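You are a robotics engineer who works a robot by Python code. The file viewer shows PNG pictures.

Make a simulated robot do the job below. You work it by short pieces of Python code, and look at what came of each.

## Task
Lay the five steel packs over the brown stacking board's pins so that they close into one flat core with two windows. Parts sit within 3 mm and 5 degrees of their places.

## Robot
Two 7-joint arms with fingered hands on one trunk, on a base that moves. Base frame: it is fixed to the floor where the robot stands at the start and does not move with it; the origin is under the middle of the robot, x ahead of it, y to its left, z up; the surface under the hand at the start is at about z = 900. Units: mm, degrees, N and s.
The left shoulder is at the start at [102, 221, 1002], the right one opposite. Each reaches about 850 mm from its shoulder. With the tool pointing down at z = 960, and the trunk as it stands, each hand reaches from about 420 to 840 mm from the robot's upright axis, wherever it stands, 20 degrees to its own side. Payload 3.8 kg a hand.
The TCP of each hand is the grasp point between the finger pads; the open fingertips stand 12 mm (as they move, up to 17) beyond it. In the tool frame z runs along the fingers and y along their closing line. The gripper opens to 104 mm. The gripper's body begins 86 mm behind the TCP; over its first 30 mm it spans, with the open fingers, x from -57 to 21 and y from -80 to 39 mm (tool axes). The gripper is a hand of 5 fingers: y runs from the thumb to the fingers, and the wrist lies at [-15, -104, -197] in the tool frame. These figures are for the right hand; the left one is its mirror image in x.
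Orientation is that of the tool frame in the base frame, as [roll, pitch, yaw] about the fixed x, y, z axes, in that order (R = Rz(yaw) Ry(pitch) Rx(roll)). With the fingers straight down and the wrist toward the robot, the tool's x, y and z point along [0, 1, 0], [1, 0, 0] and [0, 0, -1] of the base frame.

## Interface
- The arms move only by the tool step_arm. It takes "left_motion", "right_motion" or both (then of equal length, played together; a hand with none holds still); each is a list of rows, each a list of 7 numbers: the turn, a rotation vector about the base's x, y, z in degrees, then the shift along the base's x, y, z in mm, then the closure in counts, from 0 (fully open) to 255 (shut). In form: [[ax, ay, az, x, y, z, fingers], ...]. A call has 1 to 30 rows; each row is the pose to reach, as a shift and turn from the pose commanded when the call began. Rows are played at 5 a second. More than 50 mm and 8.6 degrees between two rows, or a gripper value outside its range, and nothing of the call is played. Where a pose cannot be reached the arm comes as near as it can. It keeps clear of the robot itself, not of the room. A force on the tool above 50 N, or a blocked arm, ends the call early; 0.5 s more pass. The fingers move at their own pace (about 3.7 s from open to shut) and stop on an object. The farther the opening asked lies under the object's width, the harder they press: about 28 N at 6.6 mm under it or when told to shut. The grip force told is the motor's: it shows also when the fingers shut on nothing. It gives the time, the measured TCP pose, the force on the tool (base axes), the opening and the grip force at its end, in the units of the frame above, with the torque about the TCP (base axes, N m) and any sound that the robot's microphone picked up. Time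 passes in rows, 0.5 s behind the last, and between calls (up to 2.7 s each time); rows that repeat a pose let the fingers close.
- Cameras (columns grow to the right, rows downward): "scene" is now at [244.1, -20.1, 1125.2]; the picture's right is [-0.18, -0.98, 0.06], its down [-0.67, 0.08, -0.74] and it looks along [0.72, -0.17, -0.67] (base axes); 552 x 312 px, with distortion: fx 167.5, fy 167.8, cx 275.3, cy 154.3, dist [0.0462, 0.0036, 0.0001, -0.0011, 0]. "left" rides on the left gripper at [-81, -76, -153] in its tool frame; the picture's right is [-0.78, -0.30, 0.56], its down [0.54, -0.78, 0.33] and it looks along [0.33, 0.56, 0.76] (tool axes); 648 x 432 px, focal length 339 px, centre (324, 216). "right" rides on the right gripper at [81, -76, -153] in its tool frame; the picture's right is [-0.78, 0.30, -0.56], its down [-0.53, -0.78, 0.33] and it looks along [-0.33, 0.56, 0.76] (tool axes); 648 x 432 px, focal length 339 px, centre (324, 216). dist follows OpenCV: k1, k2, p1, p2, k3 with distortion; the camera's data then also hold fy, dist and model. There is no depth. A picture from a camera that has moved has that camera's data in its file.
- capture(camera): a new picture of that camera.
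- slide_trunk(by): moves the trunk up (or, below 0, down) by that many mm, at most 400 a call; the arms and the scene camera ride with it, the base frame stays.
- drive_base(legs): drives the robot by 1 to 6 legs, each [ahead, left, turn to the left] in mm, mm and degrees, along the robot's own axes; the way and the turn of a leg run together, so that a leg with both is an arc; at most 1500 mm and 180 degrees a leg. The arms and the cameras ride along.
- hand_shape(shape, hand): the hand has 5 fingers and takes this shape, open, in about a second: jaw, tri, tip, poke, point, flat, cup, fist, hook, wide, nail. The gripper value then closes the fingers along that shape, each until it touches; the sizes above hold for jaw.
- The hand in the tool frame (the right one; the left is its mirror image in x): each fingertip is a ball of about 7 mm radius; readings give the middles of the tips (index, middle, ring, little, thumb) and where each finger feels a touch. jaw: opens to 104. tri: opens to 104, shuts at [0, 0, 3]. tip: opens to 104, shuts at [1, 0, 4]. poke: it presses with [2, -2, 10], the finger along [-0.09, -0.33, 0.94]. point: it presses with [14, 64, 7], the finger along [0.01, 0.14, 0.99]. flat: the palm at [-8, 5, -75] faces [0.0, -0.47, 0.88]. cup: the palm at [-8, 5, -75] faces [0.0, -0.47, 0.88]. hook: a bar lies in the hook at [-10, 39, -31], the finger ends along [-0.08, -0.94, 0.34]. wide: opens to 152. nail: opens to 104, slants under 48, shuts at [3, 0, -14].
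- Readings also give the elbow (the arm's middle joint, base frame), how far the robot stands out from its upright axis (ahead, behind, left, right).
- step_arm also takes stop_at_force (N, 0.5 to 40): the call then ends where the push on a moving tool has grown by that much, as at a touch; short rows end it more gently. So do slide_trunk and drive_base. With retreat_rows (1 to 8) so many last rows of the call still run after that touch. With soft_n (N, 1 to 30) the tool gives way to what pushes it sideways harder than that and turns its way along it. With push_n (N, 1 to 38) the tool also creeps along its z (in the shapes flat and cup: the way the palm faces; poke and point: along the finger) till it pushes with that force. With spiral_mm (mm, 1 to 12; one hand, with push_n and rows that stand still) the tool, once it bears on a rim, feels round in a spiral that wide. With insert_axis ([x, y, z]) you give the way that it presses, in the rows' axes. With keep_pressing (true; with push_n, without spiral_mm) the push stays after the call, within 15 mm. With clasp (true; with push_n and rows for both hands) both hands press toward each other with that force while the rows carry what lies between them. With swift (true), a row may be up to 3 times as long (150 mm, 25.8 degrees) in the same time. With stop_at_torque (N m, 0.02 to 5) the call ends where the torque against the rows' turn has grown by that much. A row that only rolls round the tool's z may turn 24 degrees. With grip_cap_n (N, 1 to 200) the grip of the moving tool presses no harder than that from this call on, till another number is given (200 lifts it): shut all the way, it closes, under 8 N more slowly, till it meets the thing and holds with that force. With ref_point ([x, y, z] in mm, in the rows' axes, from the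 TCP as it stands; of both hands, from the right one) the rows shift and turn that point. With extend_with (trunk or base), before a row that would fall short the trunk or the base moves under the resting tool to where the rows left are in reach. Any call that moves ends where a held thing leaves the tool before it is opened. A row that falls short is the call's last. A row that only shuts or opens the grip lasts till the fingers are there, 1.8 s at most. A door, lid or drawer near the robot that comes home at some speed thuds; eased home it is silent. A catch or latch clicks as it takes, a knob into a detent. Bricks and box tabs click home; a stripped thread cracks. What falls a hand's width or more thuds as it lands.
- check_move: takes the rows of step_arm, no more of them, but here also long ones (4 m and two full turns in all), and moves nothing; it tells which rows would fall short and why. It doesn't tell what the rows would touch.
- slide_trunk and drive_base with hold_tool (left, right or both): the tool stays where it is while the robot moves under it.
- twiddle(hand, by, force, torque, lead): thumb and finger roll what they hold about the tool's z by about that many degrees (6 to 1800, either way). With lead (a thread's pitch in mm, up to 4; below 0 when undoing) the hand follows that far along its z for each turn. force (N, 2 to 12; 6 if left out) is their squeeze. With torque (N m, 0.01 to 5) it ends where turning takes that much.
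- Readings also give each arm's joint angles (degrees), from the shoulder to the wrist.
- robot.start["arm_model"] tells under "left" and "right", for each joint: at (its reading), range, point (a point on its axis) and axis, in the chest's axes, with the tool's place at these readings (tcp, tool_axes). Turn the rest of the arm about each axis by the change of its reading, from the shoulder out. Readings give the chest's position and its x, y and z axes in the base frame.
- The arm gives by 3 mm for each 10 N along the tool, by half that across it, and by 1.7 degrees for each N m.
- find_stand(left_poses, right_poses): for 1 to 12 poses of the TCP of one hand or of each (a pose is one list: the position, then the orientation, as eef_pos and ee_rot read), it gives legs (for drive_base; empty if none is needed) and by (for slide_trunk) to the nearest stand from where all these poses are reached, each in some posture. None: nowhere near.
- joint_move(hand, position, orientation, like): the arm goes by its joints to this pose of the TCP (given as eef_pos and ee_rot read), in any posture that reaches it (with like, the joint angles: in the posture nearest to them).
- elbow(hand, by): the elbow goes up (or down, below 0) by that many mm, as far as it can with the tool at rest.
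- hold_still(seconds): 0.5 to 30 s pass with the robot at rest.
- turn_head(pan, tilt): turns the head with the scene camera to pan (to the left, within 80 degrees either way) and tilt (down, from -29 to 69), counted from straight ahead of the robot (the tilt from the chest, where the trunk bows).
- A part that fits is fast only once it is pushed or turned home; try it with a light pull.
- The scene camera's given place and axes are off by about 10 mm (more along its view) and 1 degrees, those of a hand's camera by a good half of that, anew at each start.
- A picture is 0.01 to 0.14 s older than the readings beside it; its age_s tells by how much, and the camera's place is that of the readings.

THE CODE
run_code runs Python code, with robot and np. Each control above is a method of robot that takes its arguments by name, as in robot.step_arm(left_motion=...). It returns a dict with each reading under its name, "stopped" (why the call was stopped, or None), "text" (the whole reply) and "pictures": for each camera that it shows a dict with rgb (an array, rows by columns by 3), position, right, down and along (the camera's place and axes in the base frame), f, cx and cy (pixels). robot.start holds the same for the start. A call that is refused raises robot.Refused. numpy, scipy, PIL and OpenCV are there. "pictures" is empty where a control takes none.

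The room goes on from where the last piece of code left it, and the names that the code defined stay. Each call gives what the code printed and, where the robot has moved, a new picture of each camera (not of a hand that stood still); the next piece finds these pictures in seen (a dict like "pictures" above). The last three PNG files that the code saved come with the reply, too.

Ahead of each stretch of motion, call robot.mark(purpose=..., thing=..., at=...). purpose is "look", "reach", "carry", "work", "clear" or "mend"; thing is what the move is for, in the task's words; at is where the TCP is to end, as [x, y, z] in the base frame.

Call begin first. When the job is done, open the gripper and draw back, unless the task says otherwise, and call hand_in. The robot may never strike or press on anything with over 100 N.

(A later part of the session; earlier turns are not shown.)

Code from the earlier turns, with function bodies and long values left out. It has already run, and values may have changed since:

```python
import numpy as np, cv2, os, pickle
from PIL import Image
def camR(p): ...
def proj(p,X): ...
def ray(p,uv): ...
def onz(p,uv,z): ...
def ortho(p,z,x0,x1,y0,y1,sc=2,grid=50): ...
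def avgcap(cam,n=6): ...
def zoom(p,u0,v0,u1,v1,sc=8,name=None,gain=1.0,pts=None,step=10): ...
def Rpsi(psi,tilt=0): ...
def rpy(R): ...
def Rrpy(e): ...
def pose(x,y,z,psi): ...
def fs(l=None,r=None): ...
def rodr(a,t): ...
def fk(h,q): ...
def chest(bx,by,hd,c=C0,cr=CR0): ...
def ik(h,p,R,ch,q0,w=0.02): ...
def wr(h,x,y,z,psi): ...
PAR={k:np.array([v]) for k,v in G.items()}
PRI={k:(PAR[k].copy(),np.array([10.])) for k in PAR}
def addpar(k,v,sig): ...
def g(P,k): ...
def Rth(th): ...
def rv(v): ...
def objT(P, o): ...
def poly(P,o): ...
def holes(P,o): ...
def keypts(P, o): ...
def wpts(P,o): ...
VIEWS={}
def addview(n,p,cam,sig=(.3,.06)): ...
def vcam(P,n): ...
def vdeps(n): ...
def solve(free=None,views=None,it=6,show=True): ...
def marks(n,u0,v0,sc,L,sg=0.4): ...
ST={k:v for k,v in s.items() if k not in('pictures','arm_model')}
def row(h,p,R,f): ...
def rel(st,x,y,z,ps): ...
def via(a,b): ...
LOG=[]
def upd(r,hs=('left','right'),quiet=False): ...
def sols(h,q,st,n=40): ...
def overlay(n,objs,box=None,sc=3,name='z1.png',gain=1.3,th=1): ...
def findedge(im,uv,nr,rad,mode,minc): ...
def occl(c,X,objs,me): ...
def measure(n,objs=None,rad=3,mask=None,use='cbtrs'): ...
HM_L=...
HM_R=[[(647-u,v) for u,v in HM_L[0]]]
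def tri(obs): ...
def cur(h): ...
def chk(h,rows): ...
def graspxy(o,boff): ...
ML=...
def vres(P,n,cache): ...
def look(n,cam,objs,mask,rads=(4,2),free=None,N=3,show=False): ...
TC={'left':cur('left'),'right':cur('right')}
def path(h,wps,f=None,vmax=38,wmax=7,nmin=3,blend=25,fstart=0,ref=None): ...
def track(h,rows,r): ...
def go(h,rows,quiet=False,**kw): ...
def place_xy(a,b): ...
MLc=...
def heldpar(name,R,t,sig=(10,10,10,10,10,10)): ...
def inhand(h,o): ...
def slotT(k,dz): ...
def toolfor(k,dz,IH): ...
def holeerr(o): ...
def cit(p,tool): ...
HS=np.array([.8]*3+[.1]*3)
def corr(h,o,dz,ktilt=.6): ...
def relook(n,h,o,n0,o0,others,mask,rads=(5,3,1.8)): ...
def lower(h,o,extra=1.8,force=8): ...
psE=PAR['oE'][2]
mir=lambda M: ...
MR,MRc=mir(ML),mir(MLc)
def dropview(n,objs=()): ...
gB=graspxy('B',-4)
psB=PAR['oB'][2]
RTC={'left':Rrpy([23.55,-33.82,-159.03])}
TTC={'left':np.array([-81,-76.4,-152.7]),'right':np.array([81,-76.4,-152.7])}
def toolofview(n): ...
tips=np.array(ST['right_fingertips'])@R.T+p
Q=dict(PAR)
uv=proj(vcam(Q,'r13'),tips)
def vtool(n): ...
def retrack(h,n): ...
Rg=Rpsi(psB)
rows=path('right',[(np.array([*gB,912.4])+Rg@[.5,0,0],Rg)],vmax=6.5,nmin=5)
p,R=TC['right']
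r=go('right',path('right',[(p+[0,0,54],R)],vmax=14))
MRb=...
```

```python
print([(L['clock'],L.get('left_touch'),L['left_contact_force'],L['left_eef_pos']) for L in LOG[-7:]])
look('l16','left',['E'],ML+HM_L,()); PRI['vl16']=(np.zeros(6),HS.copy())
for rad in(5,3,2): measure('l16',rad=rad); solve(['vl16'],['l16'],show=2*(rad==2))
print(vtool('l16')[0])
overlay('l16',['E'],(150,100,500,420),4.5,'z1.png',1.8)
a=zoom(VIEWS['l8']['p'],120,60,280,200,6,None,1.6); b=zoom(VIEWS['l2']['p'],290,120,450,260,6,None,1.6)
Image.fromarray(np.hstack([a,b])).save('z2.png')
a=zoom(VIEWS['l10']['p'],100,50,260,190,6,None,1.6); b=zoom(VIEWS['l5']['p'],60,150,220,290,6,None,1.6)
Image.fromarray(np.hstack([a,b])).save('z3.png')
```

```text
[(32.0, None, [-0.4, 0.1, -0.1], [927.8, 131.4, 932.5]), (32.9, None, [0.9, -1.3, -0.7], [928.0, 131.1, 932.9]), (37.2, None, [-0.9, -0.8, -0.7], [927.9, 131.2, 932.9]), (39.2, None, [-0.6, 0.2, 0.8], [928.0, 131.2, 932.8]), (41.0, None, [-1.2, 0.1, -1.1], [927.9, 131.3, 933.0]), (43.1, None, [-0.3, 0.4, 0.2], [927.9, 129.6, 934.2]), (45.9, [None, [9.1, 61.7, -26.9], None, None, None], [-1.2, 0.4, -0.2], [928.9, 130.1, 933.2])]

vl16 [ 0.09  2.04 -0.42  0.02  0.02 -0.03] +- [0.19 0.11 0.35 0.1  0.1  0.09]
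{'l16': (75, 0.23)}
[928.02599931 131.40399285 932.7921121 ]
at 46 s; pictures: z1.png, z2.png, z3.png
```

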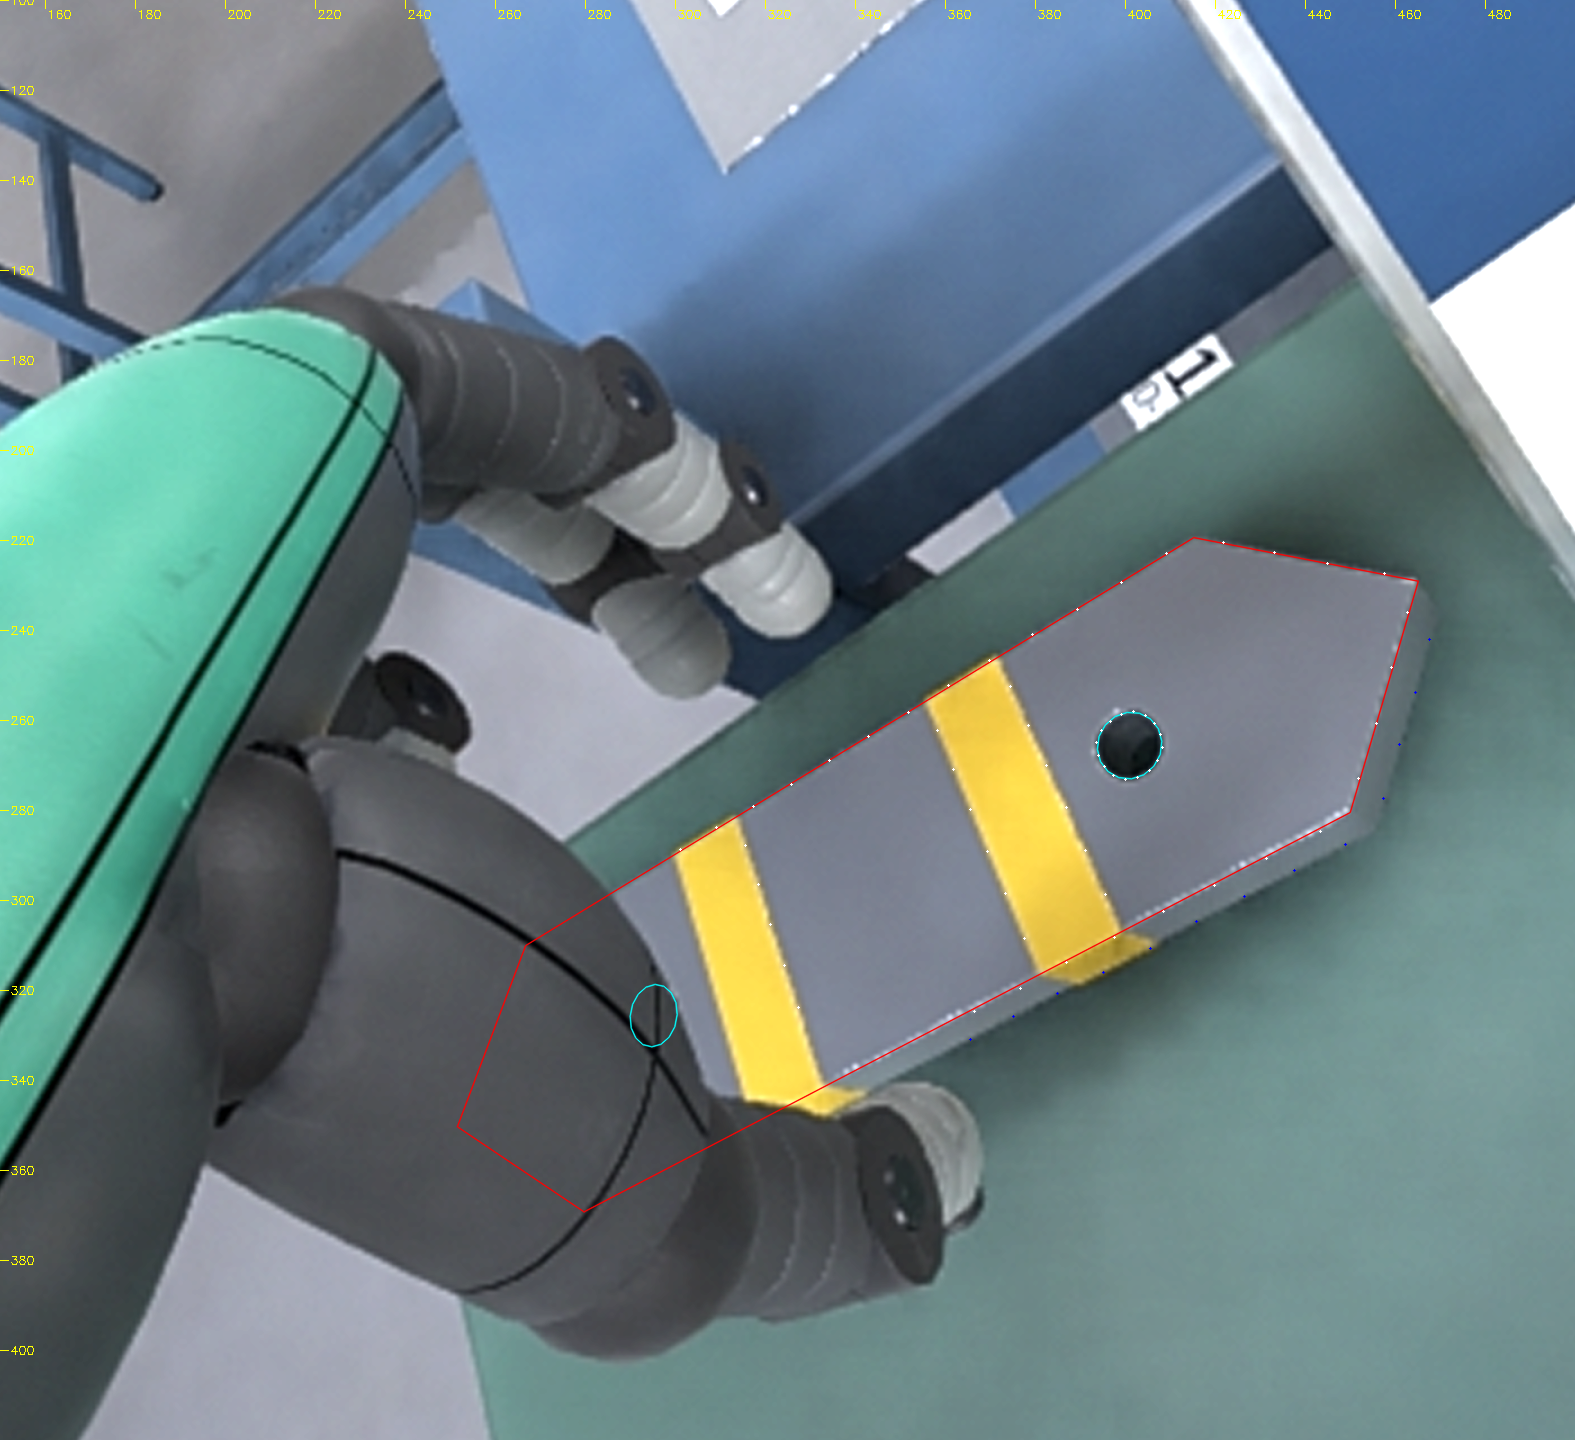

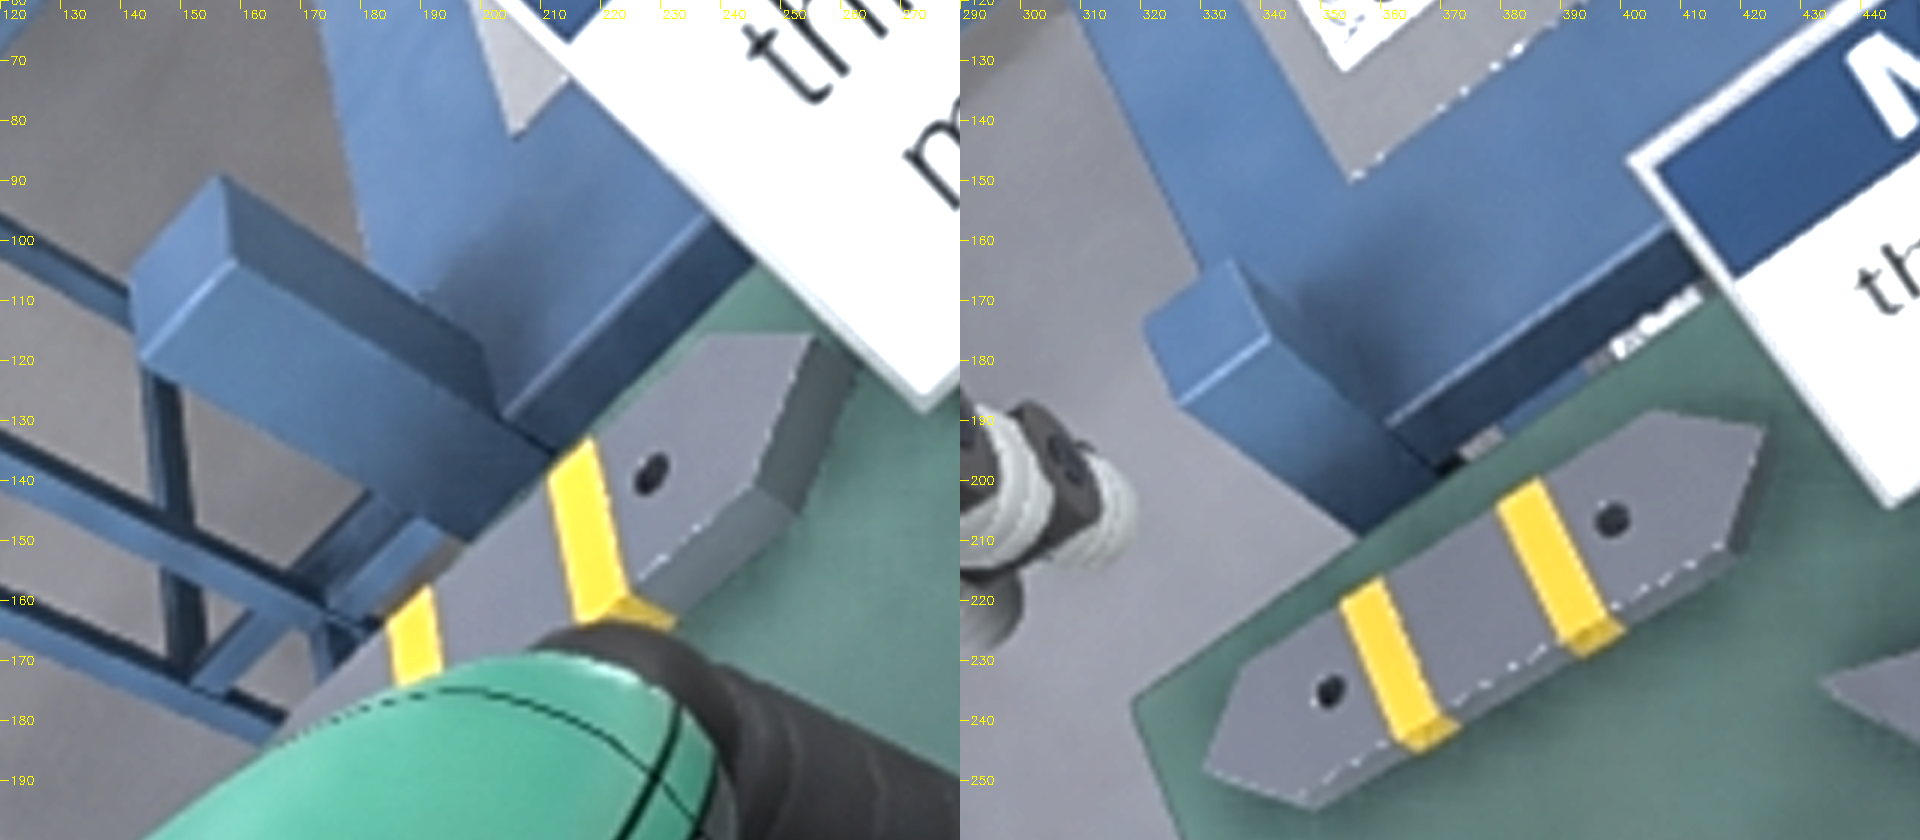

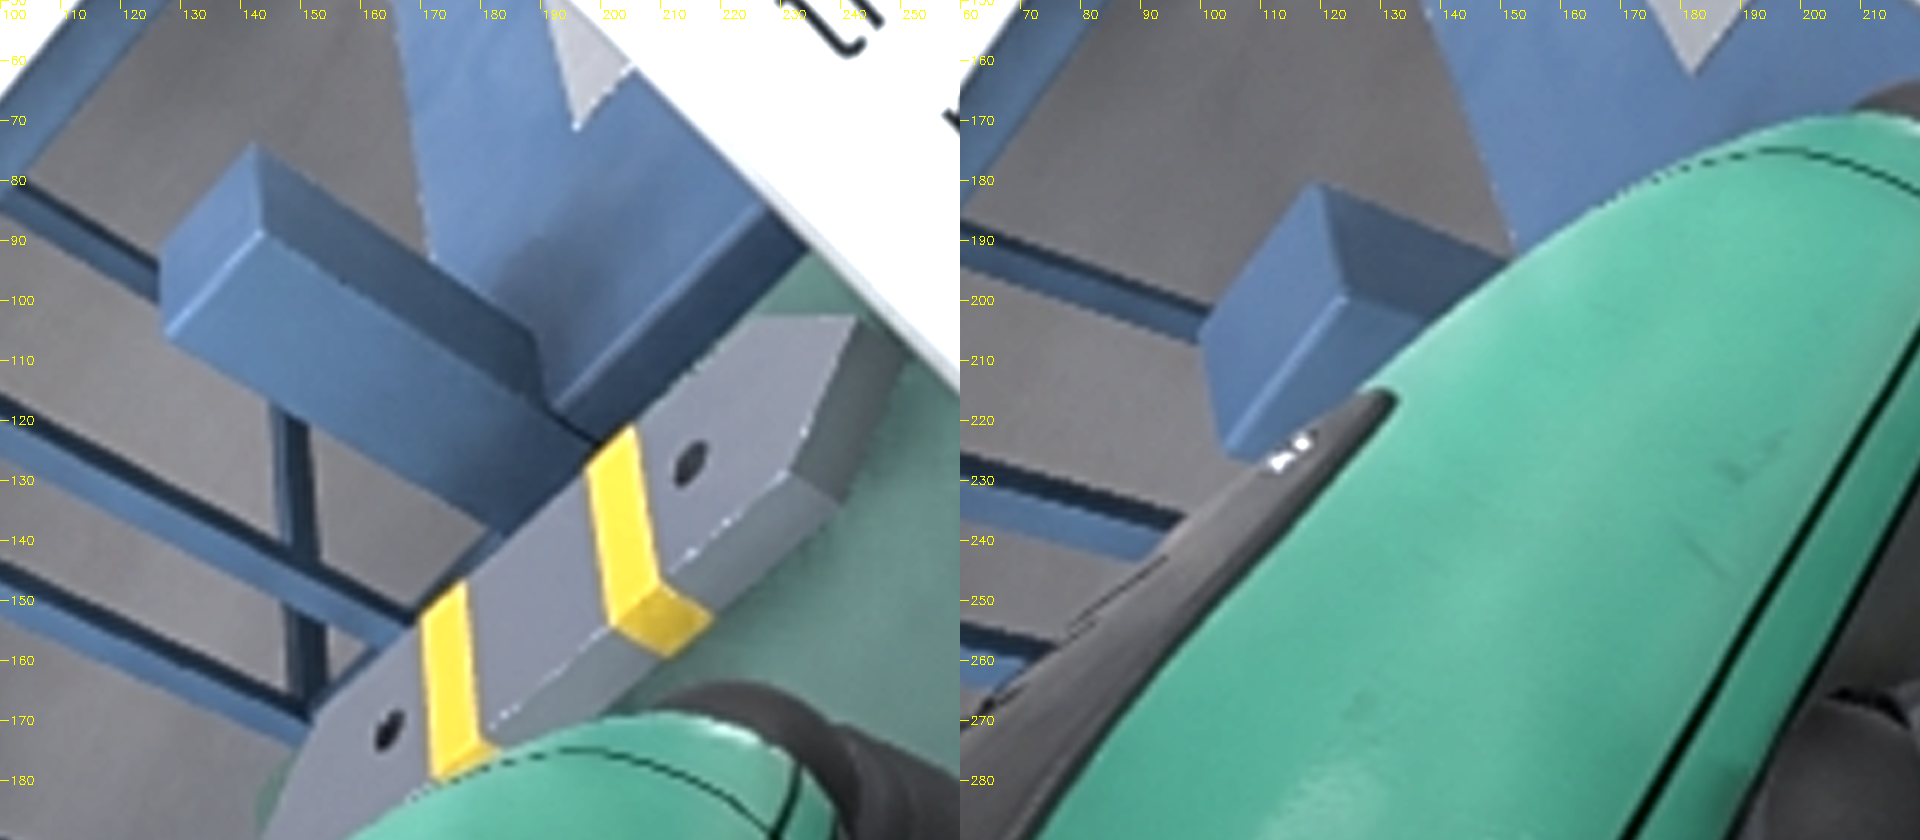

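```python
def U(n,x,y):
    u0,v0,off={'l8':(120,60,0),'l2':(290,120,960),'l10':(100,50,0),'l5':(60,150,960)}[n]; return n,(u0+(x-off)/6,v0+y/6)
POST=[]
for obs in ([U('l8',238,260),U('l2',1271,335),U('l10',264,230),U('l5',1349,295)],[U('l8',140,360),U('l2',1180,405),U('l10',163,338),U('l5',1224,458)],[U('l8',221,172),U('l2',1233,257),U('l10',256,142),U('l5',1317,179),('l16',(150+472/4.5,100+278/4.5))]):
    X,e=tri(obs); R,t=objT(PAR,'E'); POST.append(X); print(X,e,'in E frame (right, ahead, up)',((X-t)@R).round(1))
p,R=vtool('l16'); print([((X-p)@R).round(1) for X in POST])
```

```text
[987.2 108.6 958.1] [np.float64(0.3), np.float64(0.2), np.float64(0.4), np.float64(0.7)] in E frame (right, ahead, up) [-4.  65.  46.2]
[996.1 135.1 959.2] [np.float64(0.3), np.float64(0.4), np.float64(0.2), np.float64(1.1)] in E frame (right, ahead, up) [-31.8  61.9  47.3]
[1011.9   98.   959.2] [np.float64(0.1), np.float64(0.2), np.float64(0.2), np.float64(0.3), np.float64(0.7)] in E frame (right, ahead, up) [-4.8 91.8 47.3]
[array([  4. ,  63.2, -25.6]), array([ 31.8,  60.2, -26.6]), array([  4.7,  90.1, -26.8])]
at 46 s; pictures: none, as the robot has not moved
```

```python
for n,uvs in(('l16',[(290.7,187.5),(317,208)]),('l4',[(292,190),(318,212.5)]),('l7',[(298,205.5),(326,233)])):
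    c=vcam(PAR,n); p,R=vtool(n); o=(c['position']-p)@R
    for d in ray(c,uvs)@R: print(n,(o+d*(-17-o[0])/d[0]).round(1),end=' ')
    print()
def vinhand(n,o):
    R,t=objT(PAR,o); p,Rt=vtool(n); return Rt.T@R,Rt.T@(t-p)
def go2(rl,rr,**kw):
    n=max(len(rl),len(rr)); rl=rl+[rl[-1]]*(n-len(rl)); rr=rr+[rr[-1]]*(n-len(rr))
    t=robot.check_move(left_motion=rl,right_motion=rr)['text'].split('\n')[0]; print(n,'rows',t)
    assert t.startswith('every')
    r=robot.step_arm(left_motion=rl,right_motion=rr,**kw); upd(r); track('left',rl,r); track('right',rr,r); return r
IH=vinhand('r15','B2'); p,R=toolfor('B',24.5,IH); print(p,rpy(R))
rr=path('right',[(p+[0,0,14],R),(p,R)],vmax=34,wmax=5,blend=14)
gE=graspxy('E',-7); rl=path('left',[([*gE,935],Rpsi(psE))],f=124)
r=go2(rl,rr)
relook('r17','right','B3','r15','B2',['bd','Ap'],MRb,(6,4,2))
overlay('r17',['B3','bd','Ap'],(0,60,508,432),3.6,'z1.png',1.6);
```

```text
l16 [-17.   47.5 -32.4] l16 [-17.   43.6  -8.9] 
l4 [-17.   45.9 -31.8] l4 [-17.   39.7  -9.8] 
l7 [-17.   35.1 -31. ] l7 [-17.   24.9  -9.3] 
[520.68972351 184.60382995 951.78229557] [178.99057899  -1.23146571  67.70138944]
16 rows every row is in reach
t 49.5 stopped: None
left eef_pos=[921.6, 133.4, 934.1] ee_rot=[-179.7, -0.1, 65.2] contact_force=[-0.3, -0.5, -0.2] ft_torque=[-0.01, 0.0, 0.01] gripper_width=51.8 grip_force=0.1 fingertips=[[-8.0, 33.7, 4.7], [8.9, 34.0, 4.2], [25.2, -7.7, -54.9], [35.7, -7.7, -61.7], [-0.4, -33.5, 2.9]] joint angles=[79.6, 28.3, -70.0, 53.6, 56.7, -57.6, 25.2] elbow=[585.6, 408.0, 1132.6]
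right eef_pos=[522.2, 185.9, 951.9] ee_rot=[179.3, -1.1, 68.0] contact_force=[-0.5, 0.9, -5.8] ft_torque=[0.03, 0.0, -0.01] gripper_width=21.6 grip_force=27.5 fingertips=[[7.5, 16.8, 4.0], [-8.2, 21.7, 4.4], [-25.0, -4.1, -66.4], [-37.0, -5.4, -71.6], [0.3, -18.3, 2.0]] joint angles=[86.4, 6.7, -93.4, 119.9, 44.1, -103.0, 108.2] elbow=[387.0, -121.8, 1151.9]
right_touch: [[10.7, 14.6, 4.3], [-11.2, 18.9, 4.3], -, -, [0.3, -13.9, 3.5]] | left joints allow a turn about the tool's z of: [40.0, -60.0] | right joints allow a turn about the tool's z of: [70.0, -260.0] | trunk travel left (down, up): [-271.0, 185.0] | robot x, y, heading: [175.6, 217.6, -23.4] | stands out: [784.0, 383.0, 408.0, 345.0] | chest position: [173.8, 217.3, 1200.1] | chest axes: [[0.9149, -0.3931, -0.0919], [0.3947, 0.9188, -0.0002], [0.0845, -0.036, 0.9958]] | head pan, tilt: [8.1, 42.1]
left meas-cmd [ 1.41 -1.72 -0.9 ] [0.22 0.23 0.04]
right meas-cmd [1.51 1.3  0.12] [-0.    0.34  0.31]
r17 [526.14 185.1  950.17   0.35   0.49 -21.42] view [ 0.17 -1.03 -0.23  0.14  0.2  -0.08] 391 0.37
hole bottoms minus pin feet (base axes): [[-0.18, 1.91, 24.23], [0.25, 1.74, 23.94]] tilt [0.35 0.49]
at 49 s; pictures: scene, right, left, z1.png
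```

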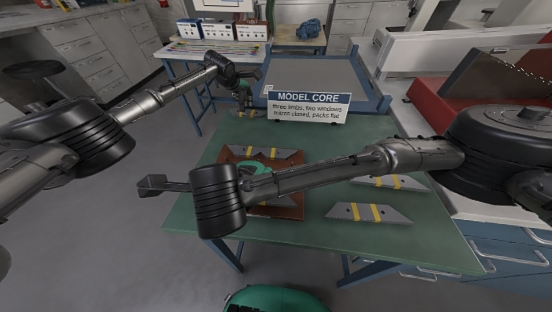

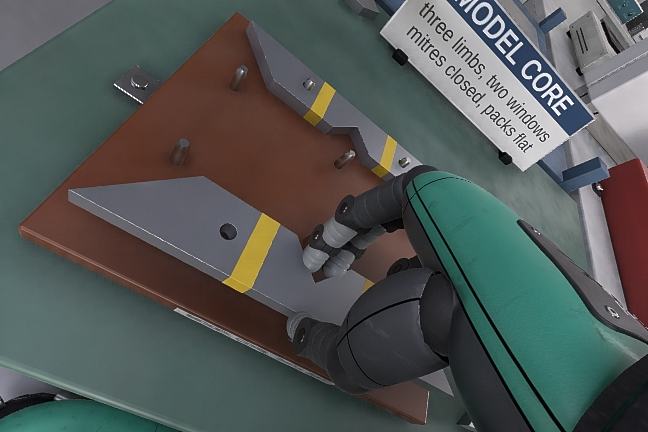

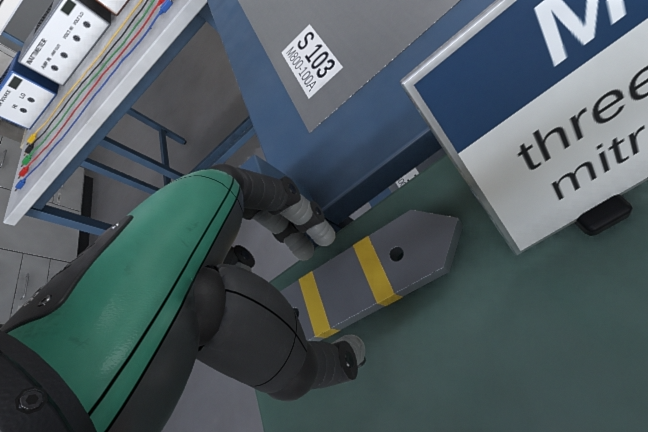

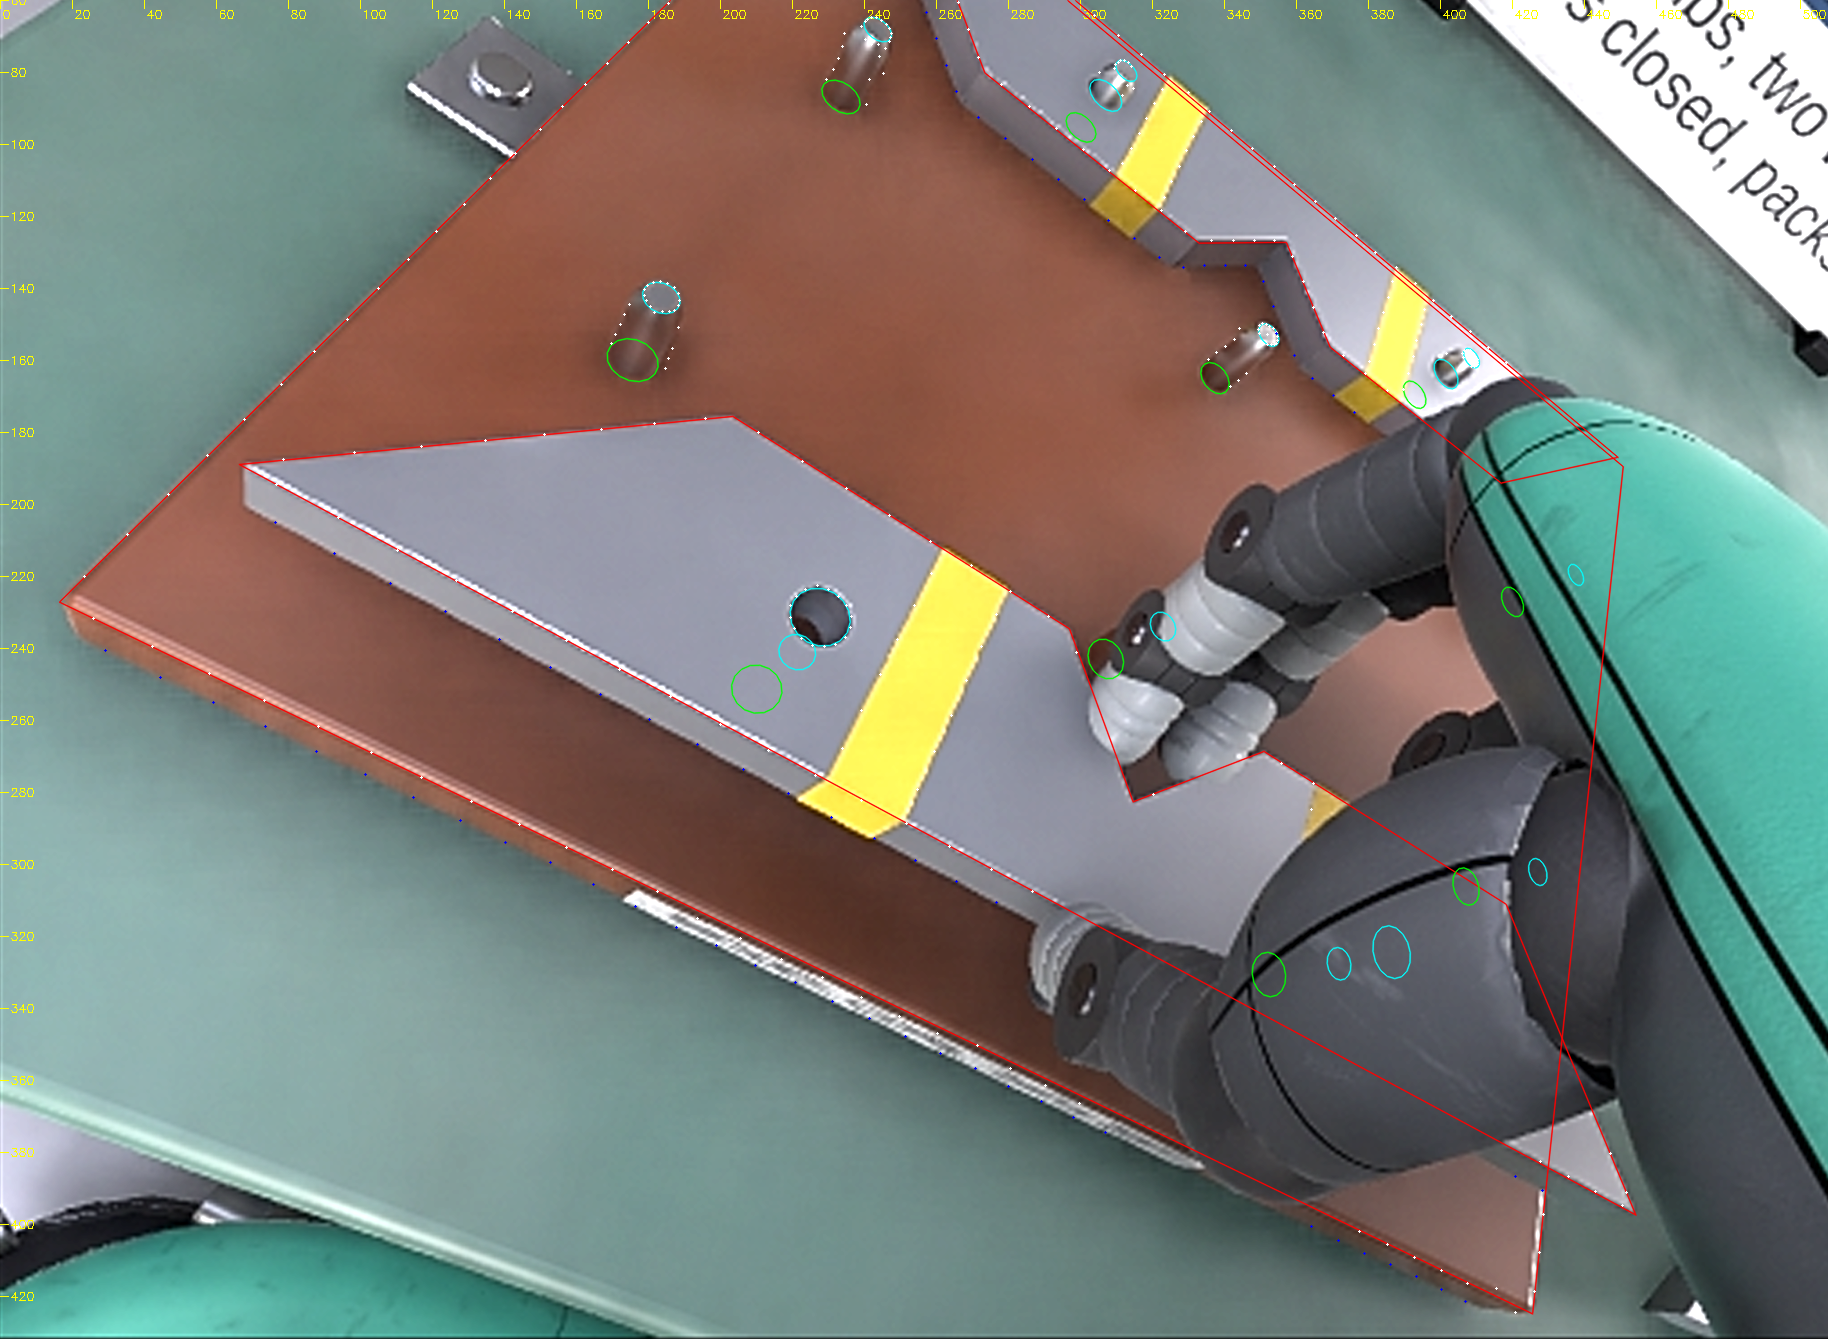

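```python
measure('r17',rad=1.5); solve(show=False); holeerr('B3'); print(PAR['obd'],PAR['oAp'],slotT('A',0)[1],PAR['vr17'])
w,d=corr('right','B3',21.8); print(w,d)
r=go('right',[[*(w*k),*(d*k),255] for k in(.6,1)])
e=relook('r18','right','B4','r17','B3',['bd','Ap'],MRb,(5,3,1.6))
overlay('r18',['B4','bd','Ap'],(0,60,508,432),3.6,'z1.png',1.6);
```

```text
hole bottoms minus pin feet (base axes): [[-0.27, 1.86, 24.15], [0.25, 1.65, 23.81]] tilt [0.32 0.34]
[600.54904993 153.77989143 -21.71453631] [675.95529208 124.1148106  158.26029231] [674.87214869 124.18129364 925.9121665 ] [ 0.57883021 -0.11727983 -0.17474779  0.03386496  0.01244587 -0.04191723]
[-0.1938543  -0.20076247 -0.28780873] [-0.03428602 -1.68823851 -2.19733116]
t 50.1 stopped: None
right eef_pos=[520.8, 182.9, 949.3] ee_rot=[178.8, -1.2, 67.5] contact_force=[-0.1, 0.6, -6.0] ft_torque=[-0.02, 0.06, -0.01] gripper_width=21.6 grip_force=28.2 fingertips=[[7.5, 16.8, 4.0], [-8.2, 21.7, 4.4], [-25.0, -4.1, -66.4], [-37.0, -5.4, -71.6], [0.3, -18.3, 2.0]] joint angles=[86.2, 7.0, -93.9, 120.2, 43.4, -103.1, 108.8] elbow=[387.2, -123.0, 1145.8]
right_touch: [[11.4, 13.6, 4.0], [-11.1, 19.4, 4.0], -, -, [-0.6, -13.3, 3.3]] | right joints allow a turn about the tool's z of: [70.0, -260.0] | trunk travel left (down, up): [-271.0, 185.0] | robot x, y, heading: [175.6, 217.6, -23.4] | stands out: [784.0, 383.0, 408.0, 345.0] | chest position: [173.9, 217.3, 1200.1] | chest axes: [[0.9149, -0.3931, -0.092], [0.3947, 0.9188, -0.0003], [0.0846, -0.0361, 0.9958]] | head pan, tilt: [8.1, 42.1]
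right meas-cmd [ 0.14 -0.02 -0.28] [0.09 0.04 0.08]
r18 [526.27 182.29 947.7    0.11  -0.01 -21.88] view [ 0.6  -1.47 -0.01  0.03 -0.   -0.04] 389 0.18
hole bottoms minus pin feet (base axes): [[0.19, -1.12, 21.89], [-0.1, -1.0, 21.68]] tilt [ 0.11 -0.01]
at 50 s; pictures: scene, z1.png
```

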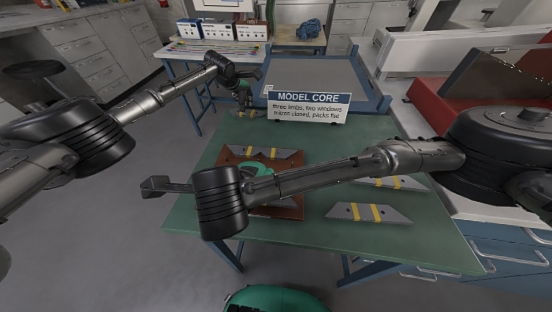

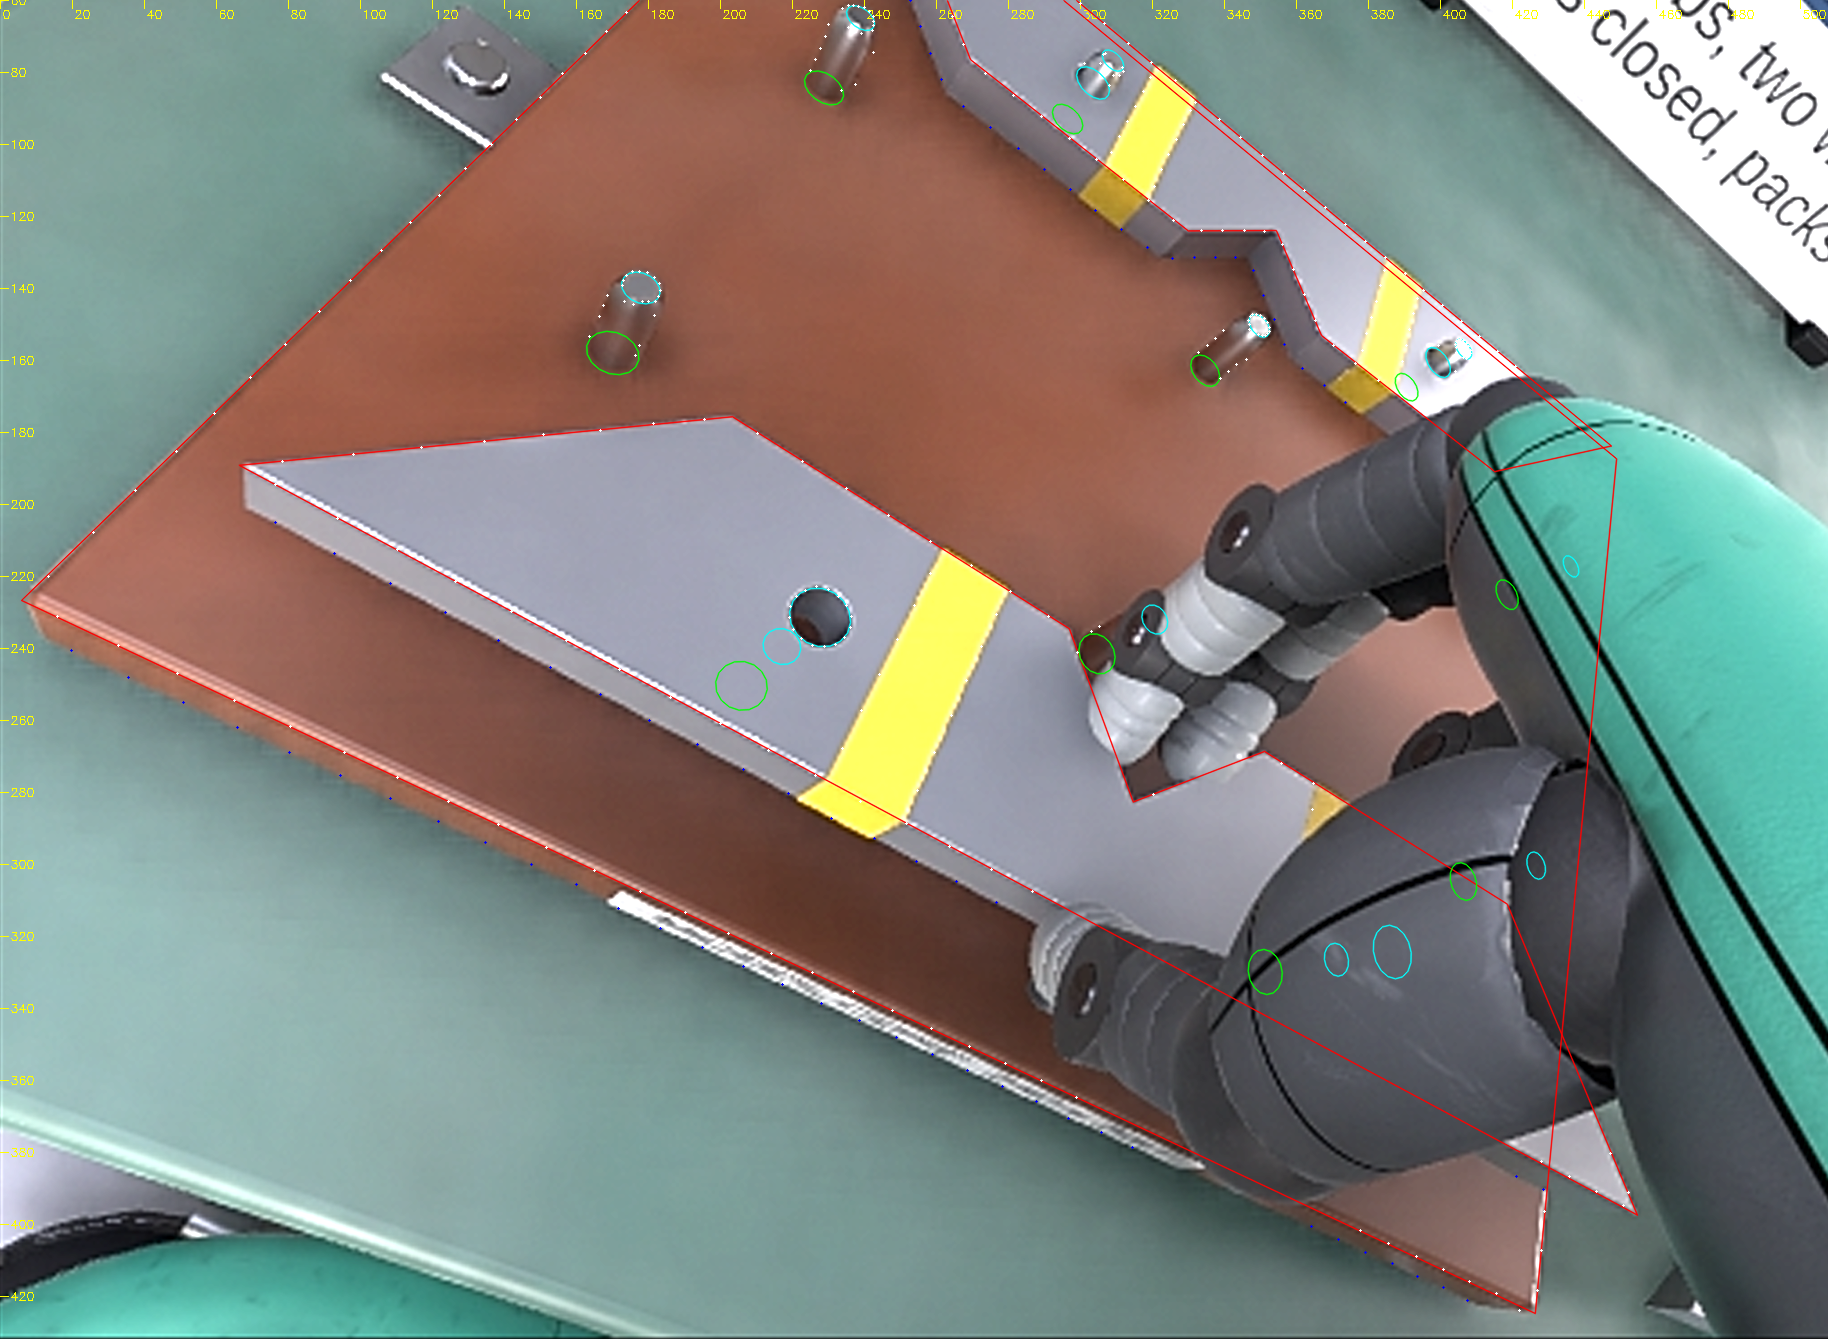

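```python
def lower(h,o,extra=1.8,force=8,k=.8):
    w,d=corr(h,o,21,.4); D=-(d[2]-21)+extra; d[:2]*=k
    rows=[[*w,d[0],d[1],min(d[2],0),255]]; z=min(d[2],0)
    st=np.array([2,2.5,3.5,4,4,3.5,2,1.3]); st*=(D+z)/st.sum()
    for a in np.cumsum(st): rows.append([*w,d[0],d[1],z-a,255])
    return go(h,np.round(rows,3).tolist(),stop_at_force=force)
r=lower('right','B4')
relook('r19','right','B5p','r18','B4',['bd','Ap'],MRb)
overlay('r19',['B5p','bd','Ap'],(0,40,508,432),3.6,'z1.png',1.6);
```

```text
t 52.2 stopped: None
right eef_pos=[522.4, 184.6, 928.4] ee_rot=[178.7, -1.4, 67.6] contact_force=[2.8, 1.7, -1.1] ft_torque=[0.0, -0.01, 0.07] gripper_width=22.0 grip_force=28.2 fingertips=[[7.5, 16.8, 4.0], [-9.3, 22.0, 4.1], [-25.0, -4.1, -66.4], [-37.0, -5.4, -71.6], [0.3, -18.3, 2.0]] joint angles=[84.4, 6.8, -96.6, 119.3, 40.4, -101.5, 109.7] elbow=[385.5, -118.1, 1135.2]
right_touch: [[9.3, 13.2, 4.2], [-12.3, 18.0, 5.1], -, -, [0.4, -14.3, 3.2]] | right joints allow a turn about the tool's z of: [70.0, -260.0] | trunk travel left (down, up): [-271.0, 185.0] | robot x, y, heading: [175.6, 217.6, -23.4] | stands out: [784.0, 383.0, 408.0, 345.0] | chest position: [173.6, 217.4, 1200.2] | chest axes: [[0.915, -0.393, -0.0916], [0.3947, 0.9188, -0.0002], [0.0843, -0.036, 0.9958]] | head pan, tilt: [8.1, 42.1]
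right meas-cmd [1.78 0.84 2.4 ] [ 0.28 -0.14  0.01]
r19 [525.97 183.23 926.73  -0.09  -0.   -21.76] view [-1.01 -1.25 -0.37  0.09  0.08 -0.01] 362 0.22
hole bottoms minus pin feet (base axes): [[-0.21, -0.18, 0.73], [-0.29, -0.15, 0.9]] tilt [-0.09 -0.  ]
at 52 s; pictures: scene, right, z1.png
```

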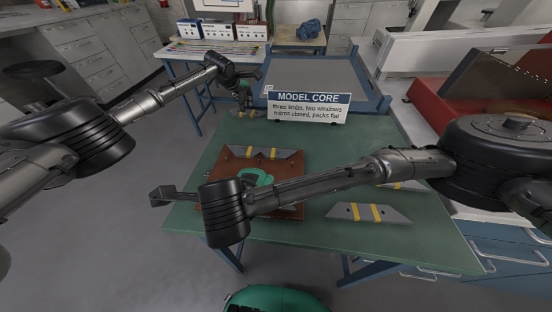

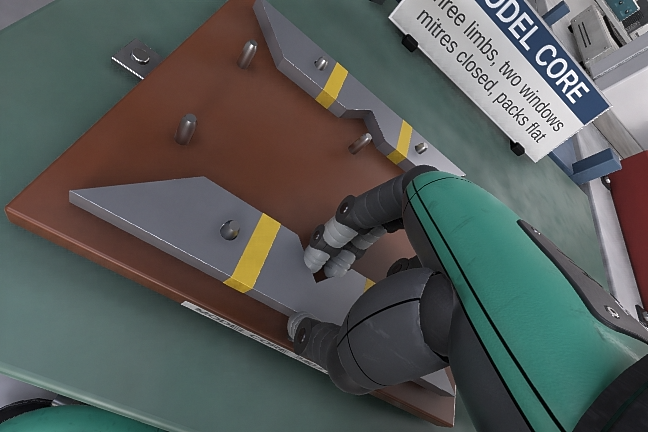

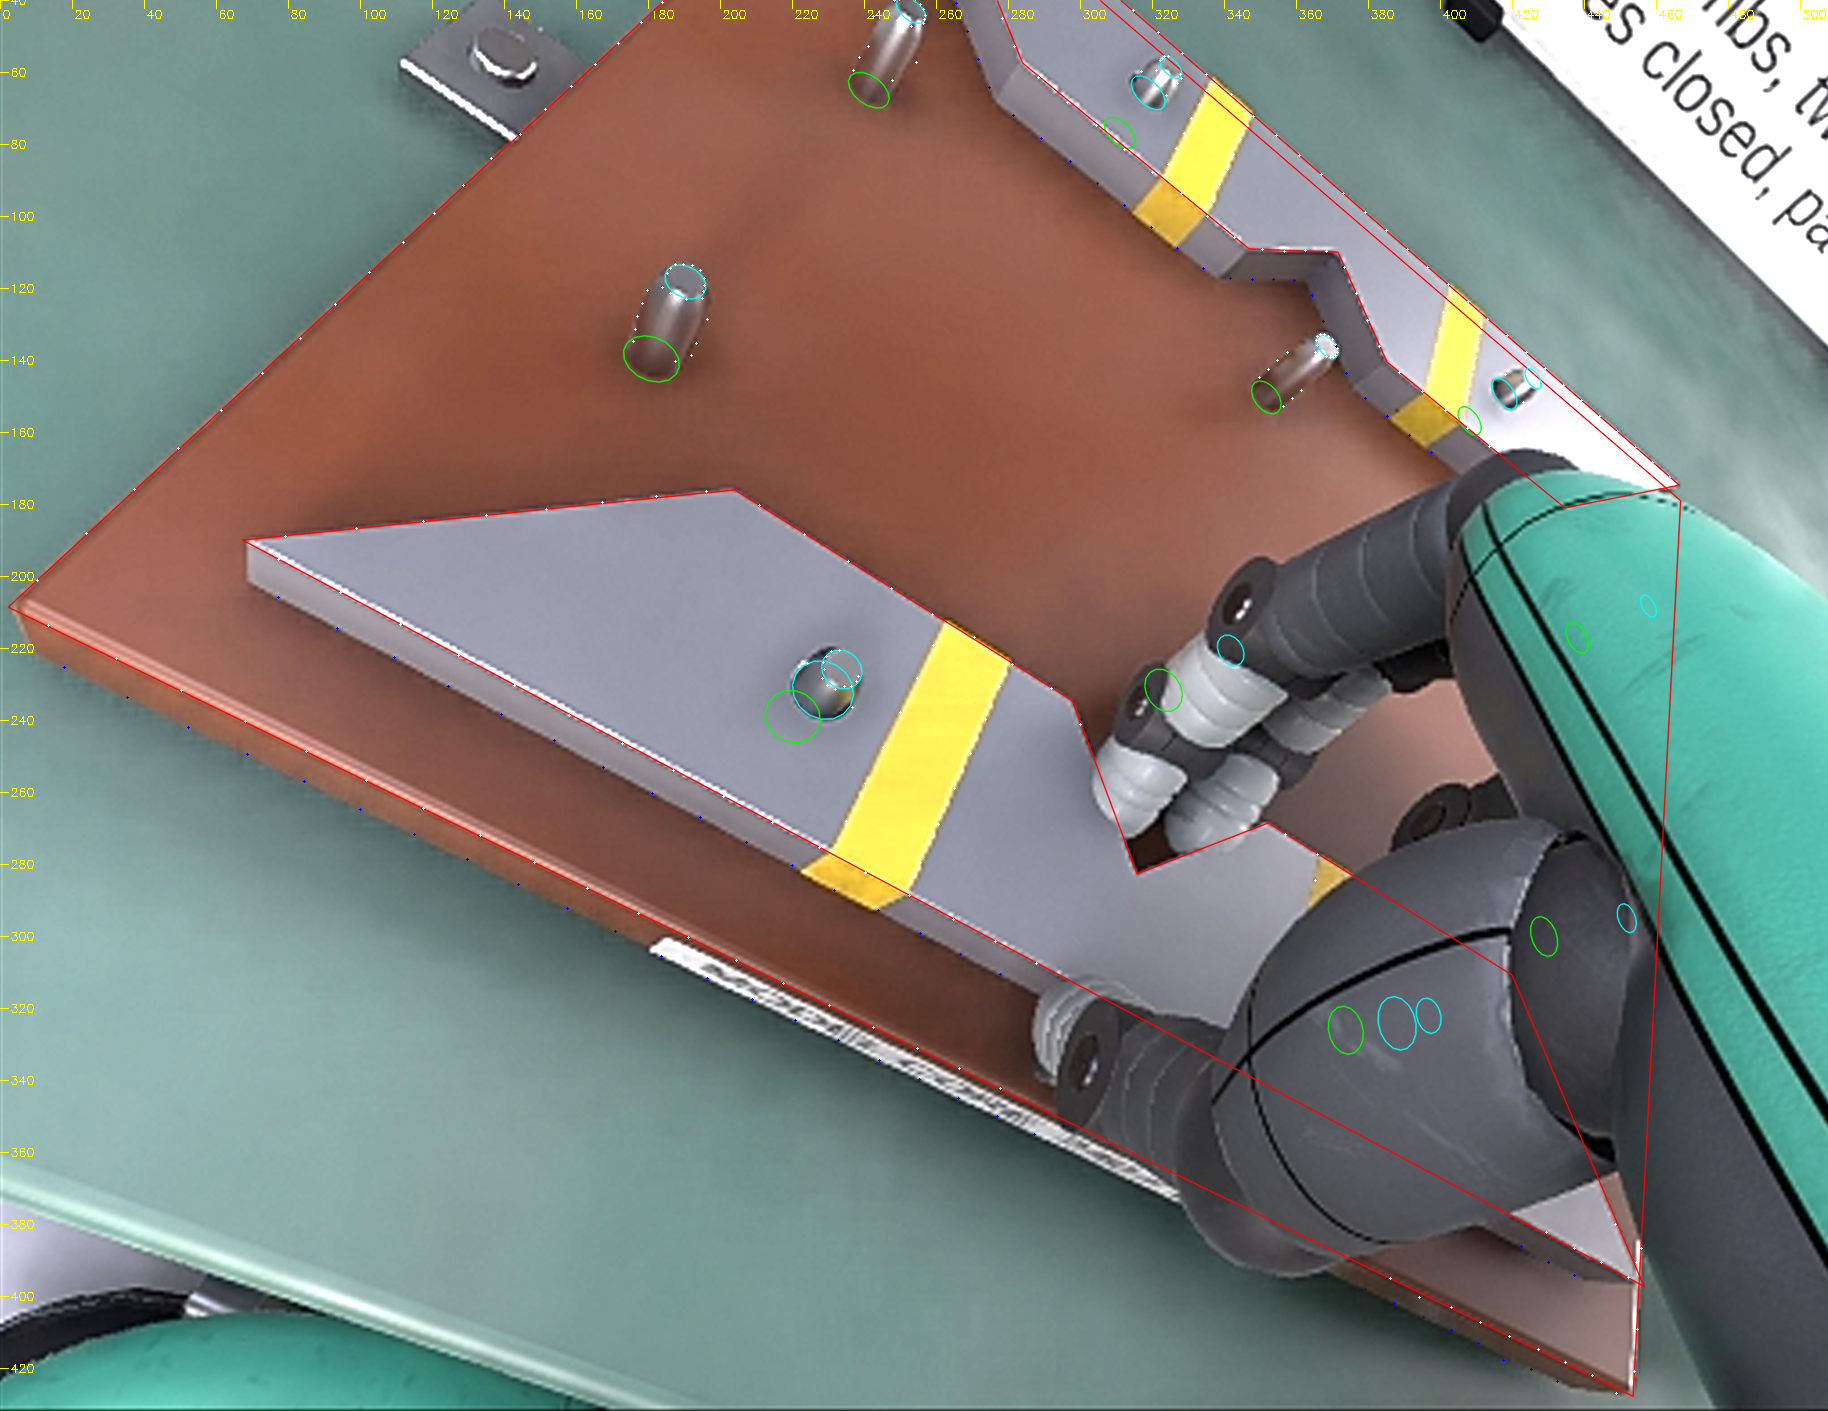

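```python
robot.mark(purpose='clear',thing='near yoke pack',at=(TC['right'][0]+[0,0,45]).tolist())
r=go('right',[[0,0,0,0,0,0,168]])
gC=graspxy('C',0); psC=PAR['oC'][2]; p,R=TC['right']
rows=path('right',[(p+[0,0,52],R),([*gC,972],Rpsi(psC)),([*gC,936],Rpsi(psC))],f=108,blend=22,fstart=.3)
if chk('right',rows):
    robot.mark(purpose='reach',thing='right outer limb pack',at=[*gC,913])
    r=go('right',rows)
addpar('oBp',[*slotT('B',0)[1][:2],PAR['obd'][2]],[.4,.4,.3]); addpar('oAp',[*slotT('A',0)[1][:2],PAR['obd'][2]+180],[.4,.4,.3])
def lookfix(n,h,objs,mask,rads=(6,4,2)):
    look(n,h,objs,mask,()); PRI['v'+n]=(np.zeros(6),HS*1.3)
    for rad in rads: measure(n,rad=rad); solve(['v'+n],[n],show=False)
    res=vres(PAR,n,{}); print(n,'view',PAR['v'+n].round(2),len(res),np.median(np.abs(res)).round(2),'tool',vtool(n)[0].round(2),'cmd',TC[h][0].round(2))
MRo=MR+HM_R+[[(270,335),(330,335),(370,420),(290,400),(270,380)]]
lookfix('r20','right',['C','D'],MRo)
overlay('r20',['C','D'],(0,100,508,432),3.6,'z1.png',1.6);
```

```text
t 54.5 stopped: None
right eef_pos=[522.1, 185.1, 928.4] ee_rot=[178.8, -1.2, 67.5] contact_force=[0.7, -0.1, 0.3] ft_torque=[-0.01, -0.01, 0.02] gripper_width=37.4 grip_force=0.0 fingertips=[[7.8, 24.5, 4.2], [-8.8, 26.5, 4.0], [-24.8, -5.8, -56.3], [-36.5, -7.6, -64.9], [0.0, -25.9, 3.3]] joint angles=[84.3, 6.6, -96.5, 119.2, 40.6, -101.7, 109.6] elbow=[384.5, -118.9, 1136.8]
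left_mean force: [-0.02, 0.22, -0.02] | right_mean force: [0.3, -0.12, -0.4] | right joints allow a turn about the tool's z of: [70.0, -260.0] | trunk travel left (down, up): [-271.0, 185.0] | robot x, y, heading: [175.6, 217.6, -23.4] | stands out: [784.0, 383.0, 408.0, 345.0] | chest position: [173.5, 217.3, 1200.1] | chest axes: [[0.9149, -0.3931, -0.0916], [0.3947, 0.9188, -0.0001], [0.0842, -0.0361, 0.9958]] | head pan, tilt: [8.1, 42.1]
right meas-cmd [1.48 1.34 2.4 ] [ 0.14  0.03 -0.09]
16 rows: every row is in reach
t 58.1 stopped: None
right eef_pos=[491.4, -190.7, 934.7] ee_rot=[-179.9, 0.4, 66.4] contact_force=[-0.4, 0.3, -0.3] ft_torque=[0.02, -0.01, 0.0] gripper_width=59.3 grip_force=0.1 fingertips=[[8.0, 35.7, 3.8], [-8.7, 36.4, 3.8], [-25.0, -7.2, -55.3], [-35.8, -7.9, -61.9], [-0.1, -38.5, 3.0]] joint angles=[87.4, 78.3, -93.7, 129.8, 48.8, -62.3, 62.8] elbow=[94.6, -292.8, 1184.3]
right joints allow a turn about the tool's z of: [110.0, -220.0] | trunk travel left (down, up): [-271.0, 185.0] | robot x, y, heading: [175.6, 217.6, -23.5] | stands out: [784.0, 383.0, 408.0, 568.0] | chest position: [173.6, 217.1, 1199.8] | chest axes: [[0.9149, -0.3931, -0.092], [0.3948, 0.9188, 0.0], [0.0845, -0.0363, 0.9958]] | head pan, tilt: [8.1, 42.1]
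right meas-cmd [-0.22  1.05 -1.3 ] [-0.33  0.25  0.34]
r20 view [ 0.88  0.29  0.51  0.01 -0.02 -0.02] 89 0.25 tool [ 491.12 -189.48  935.72] cmd [ 491.62 -191.75  936.  ]
at 58 s; pictures: scene, right, z1.png
```

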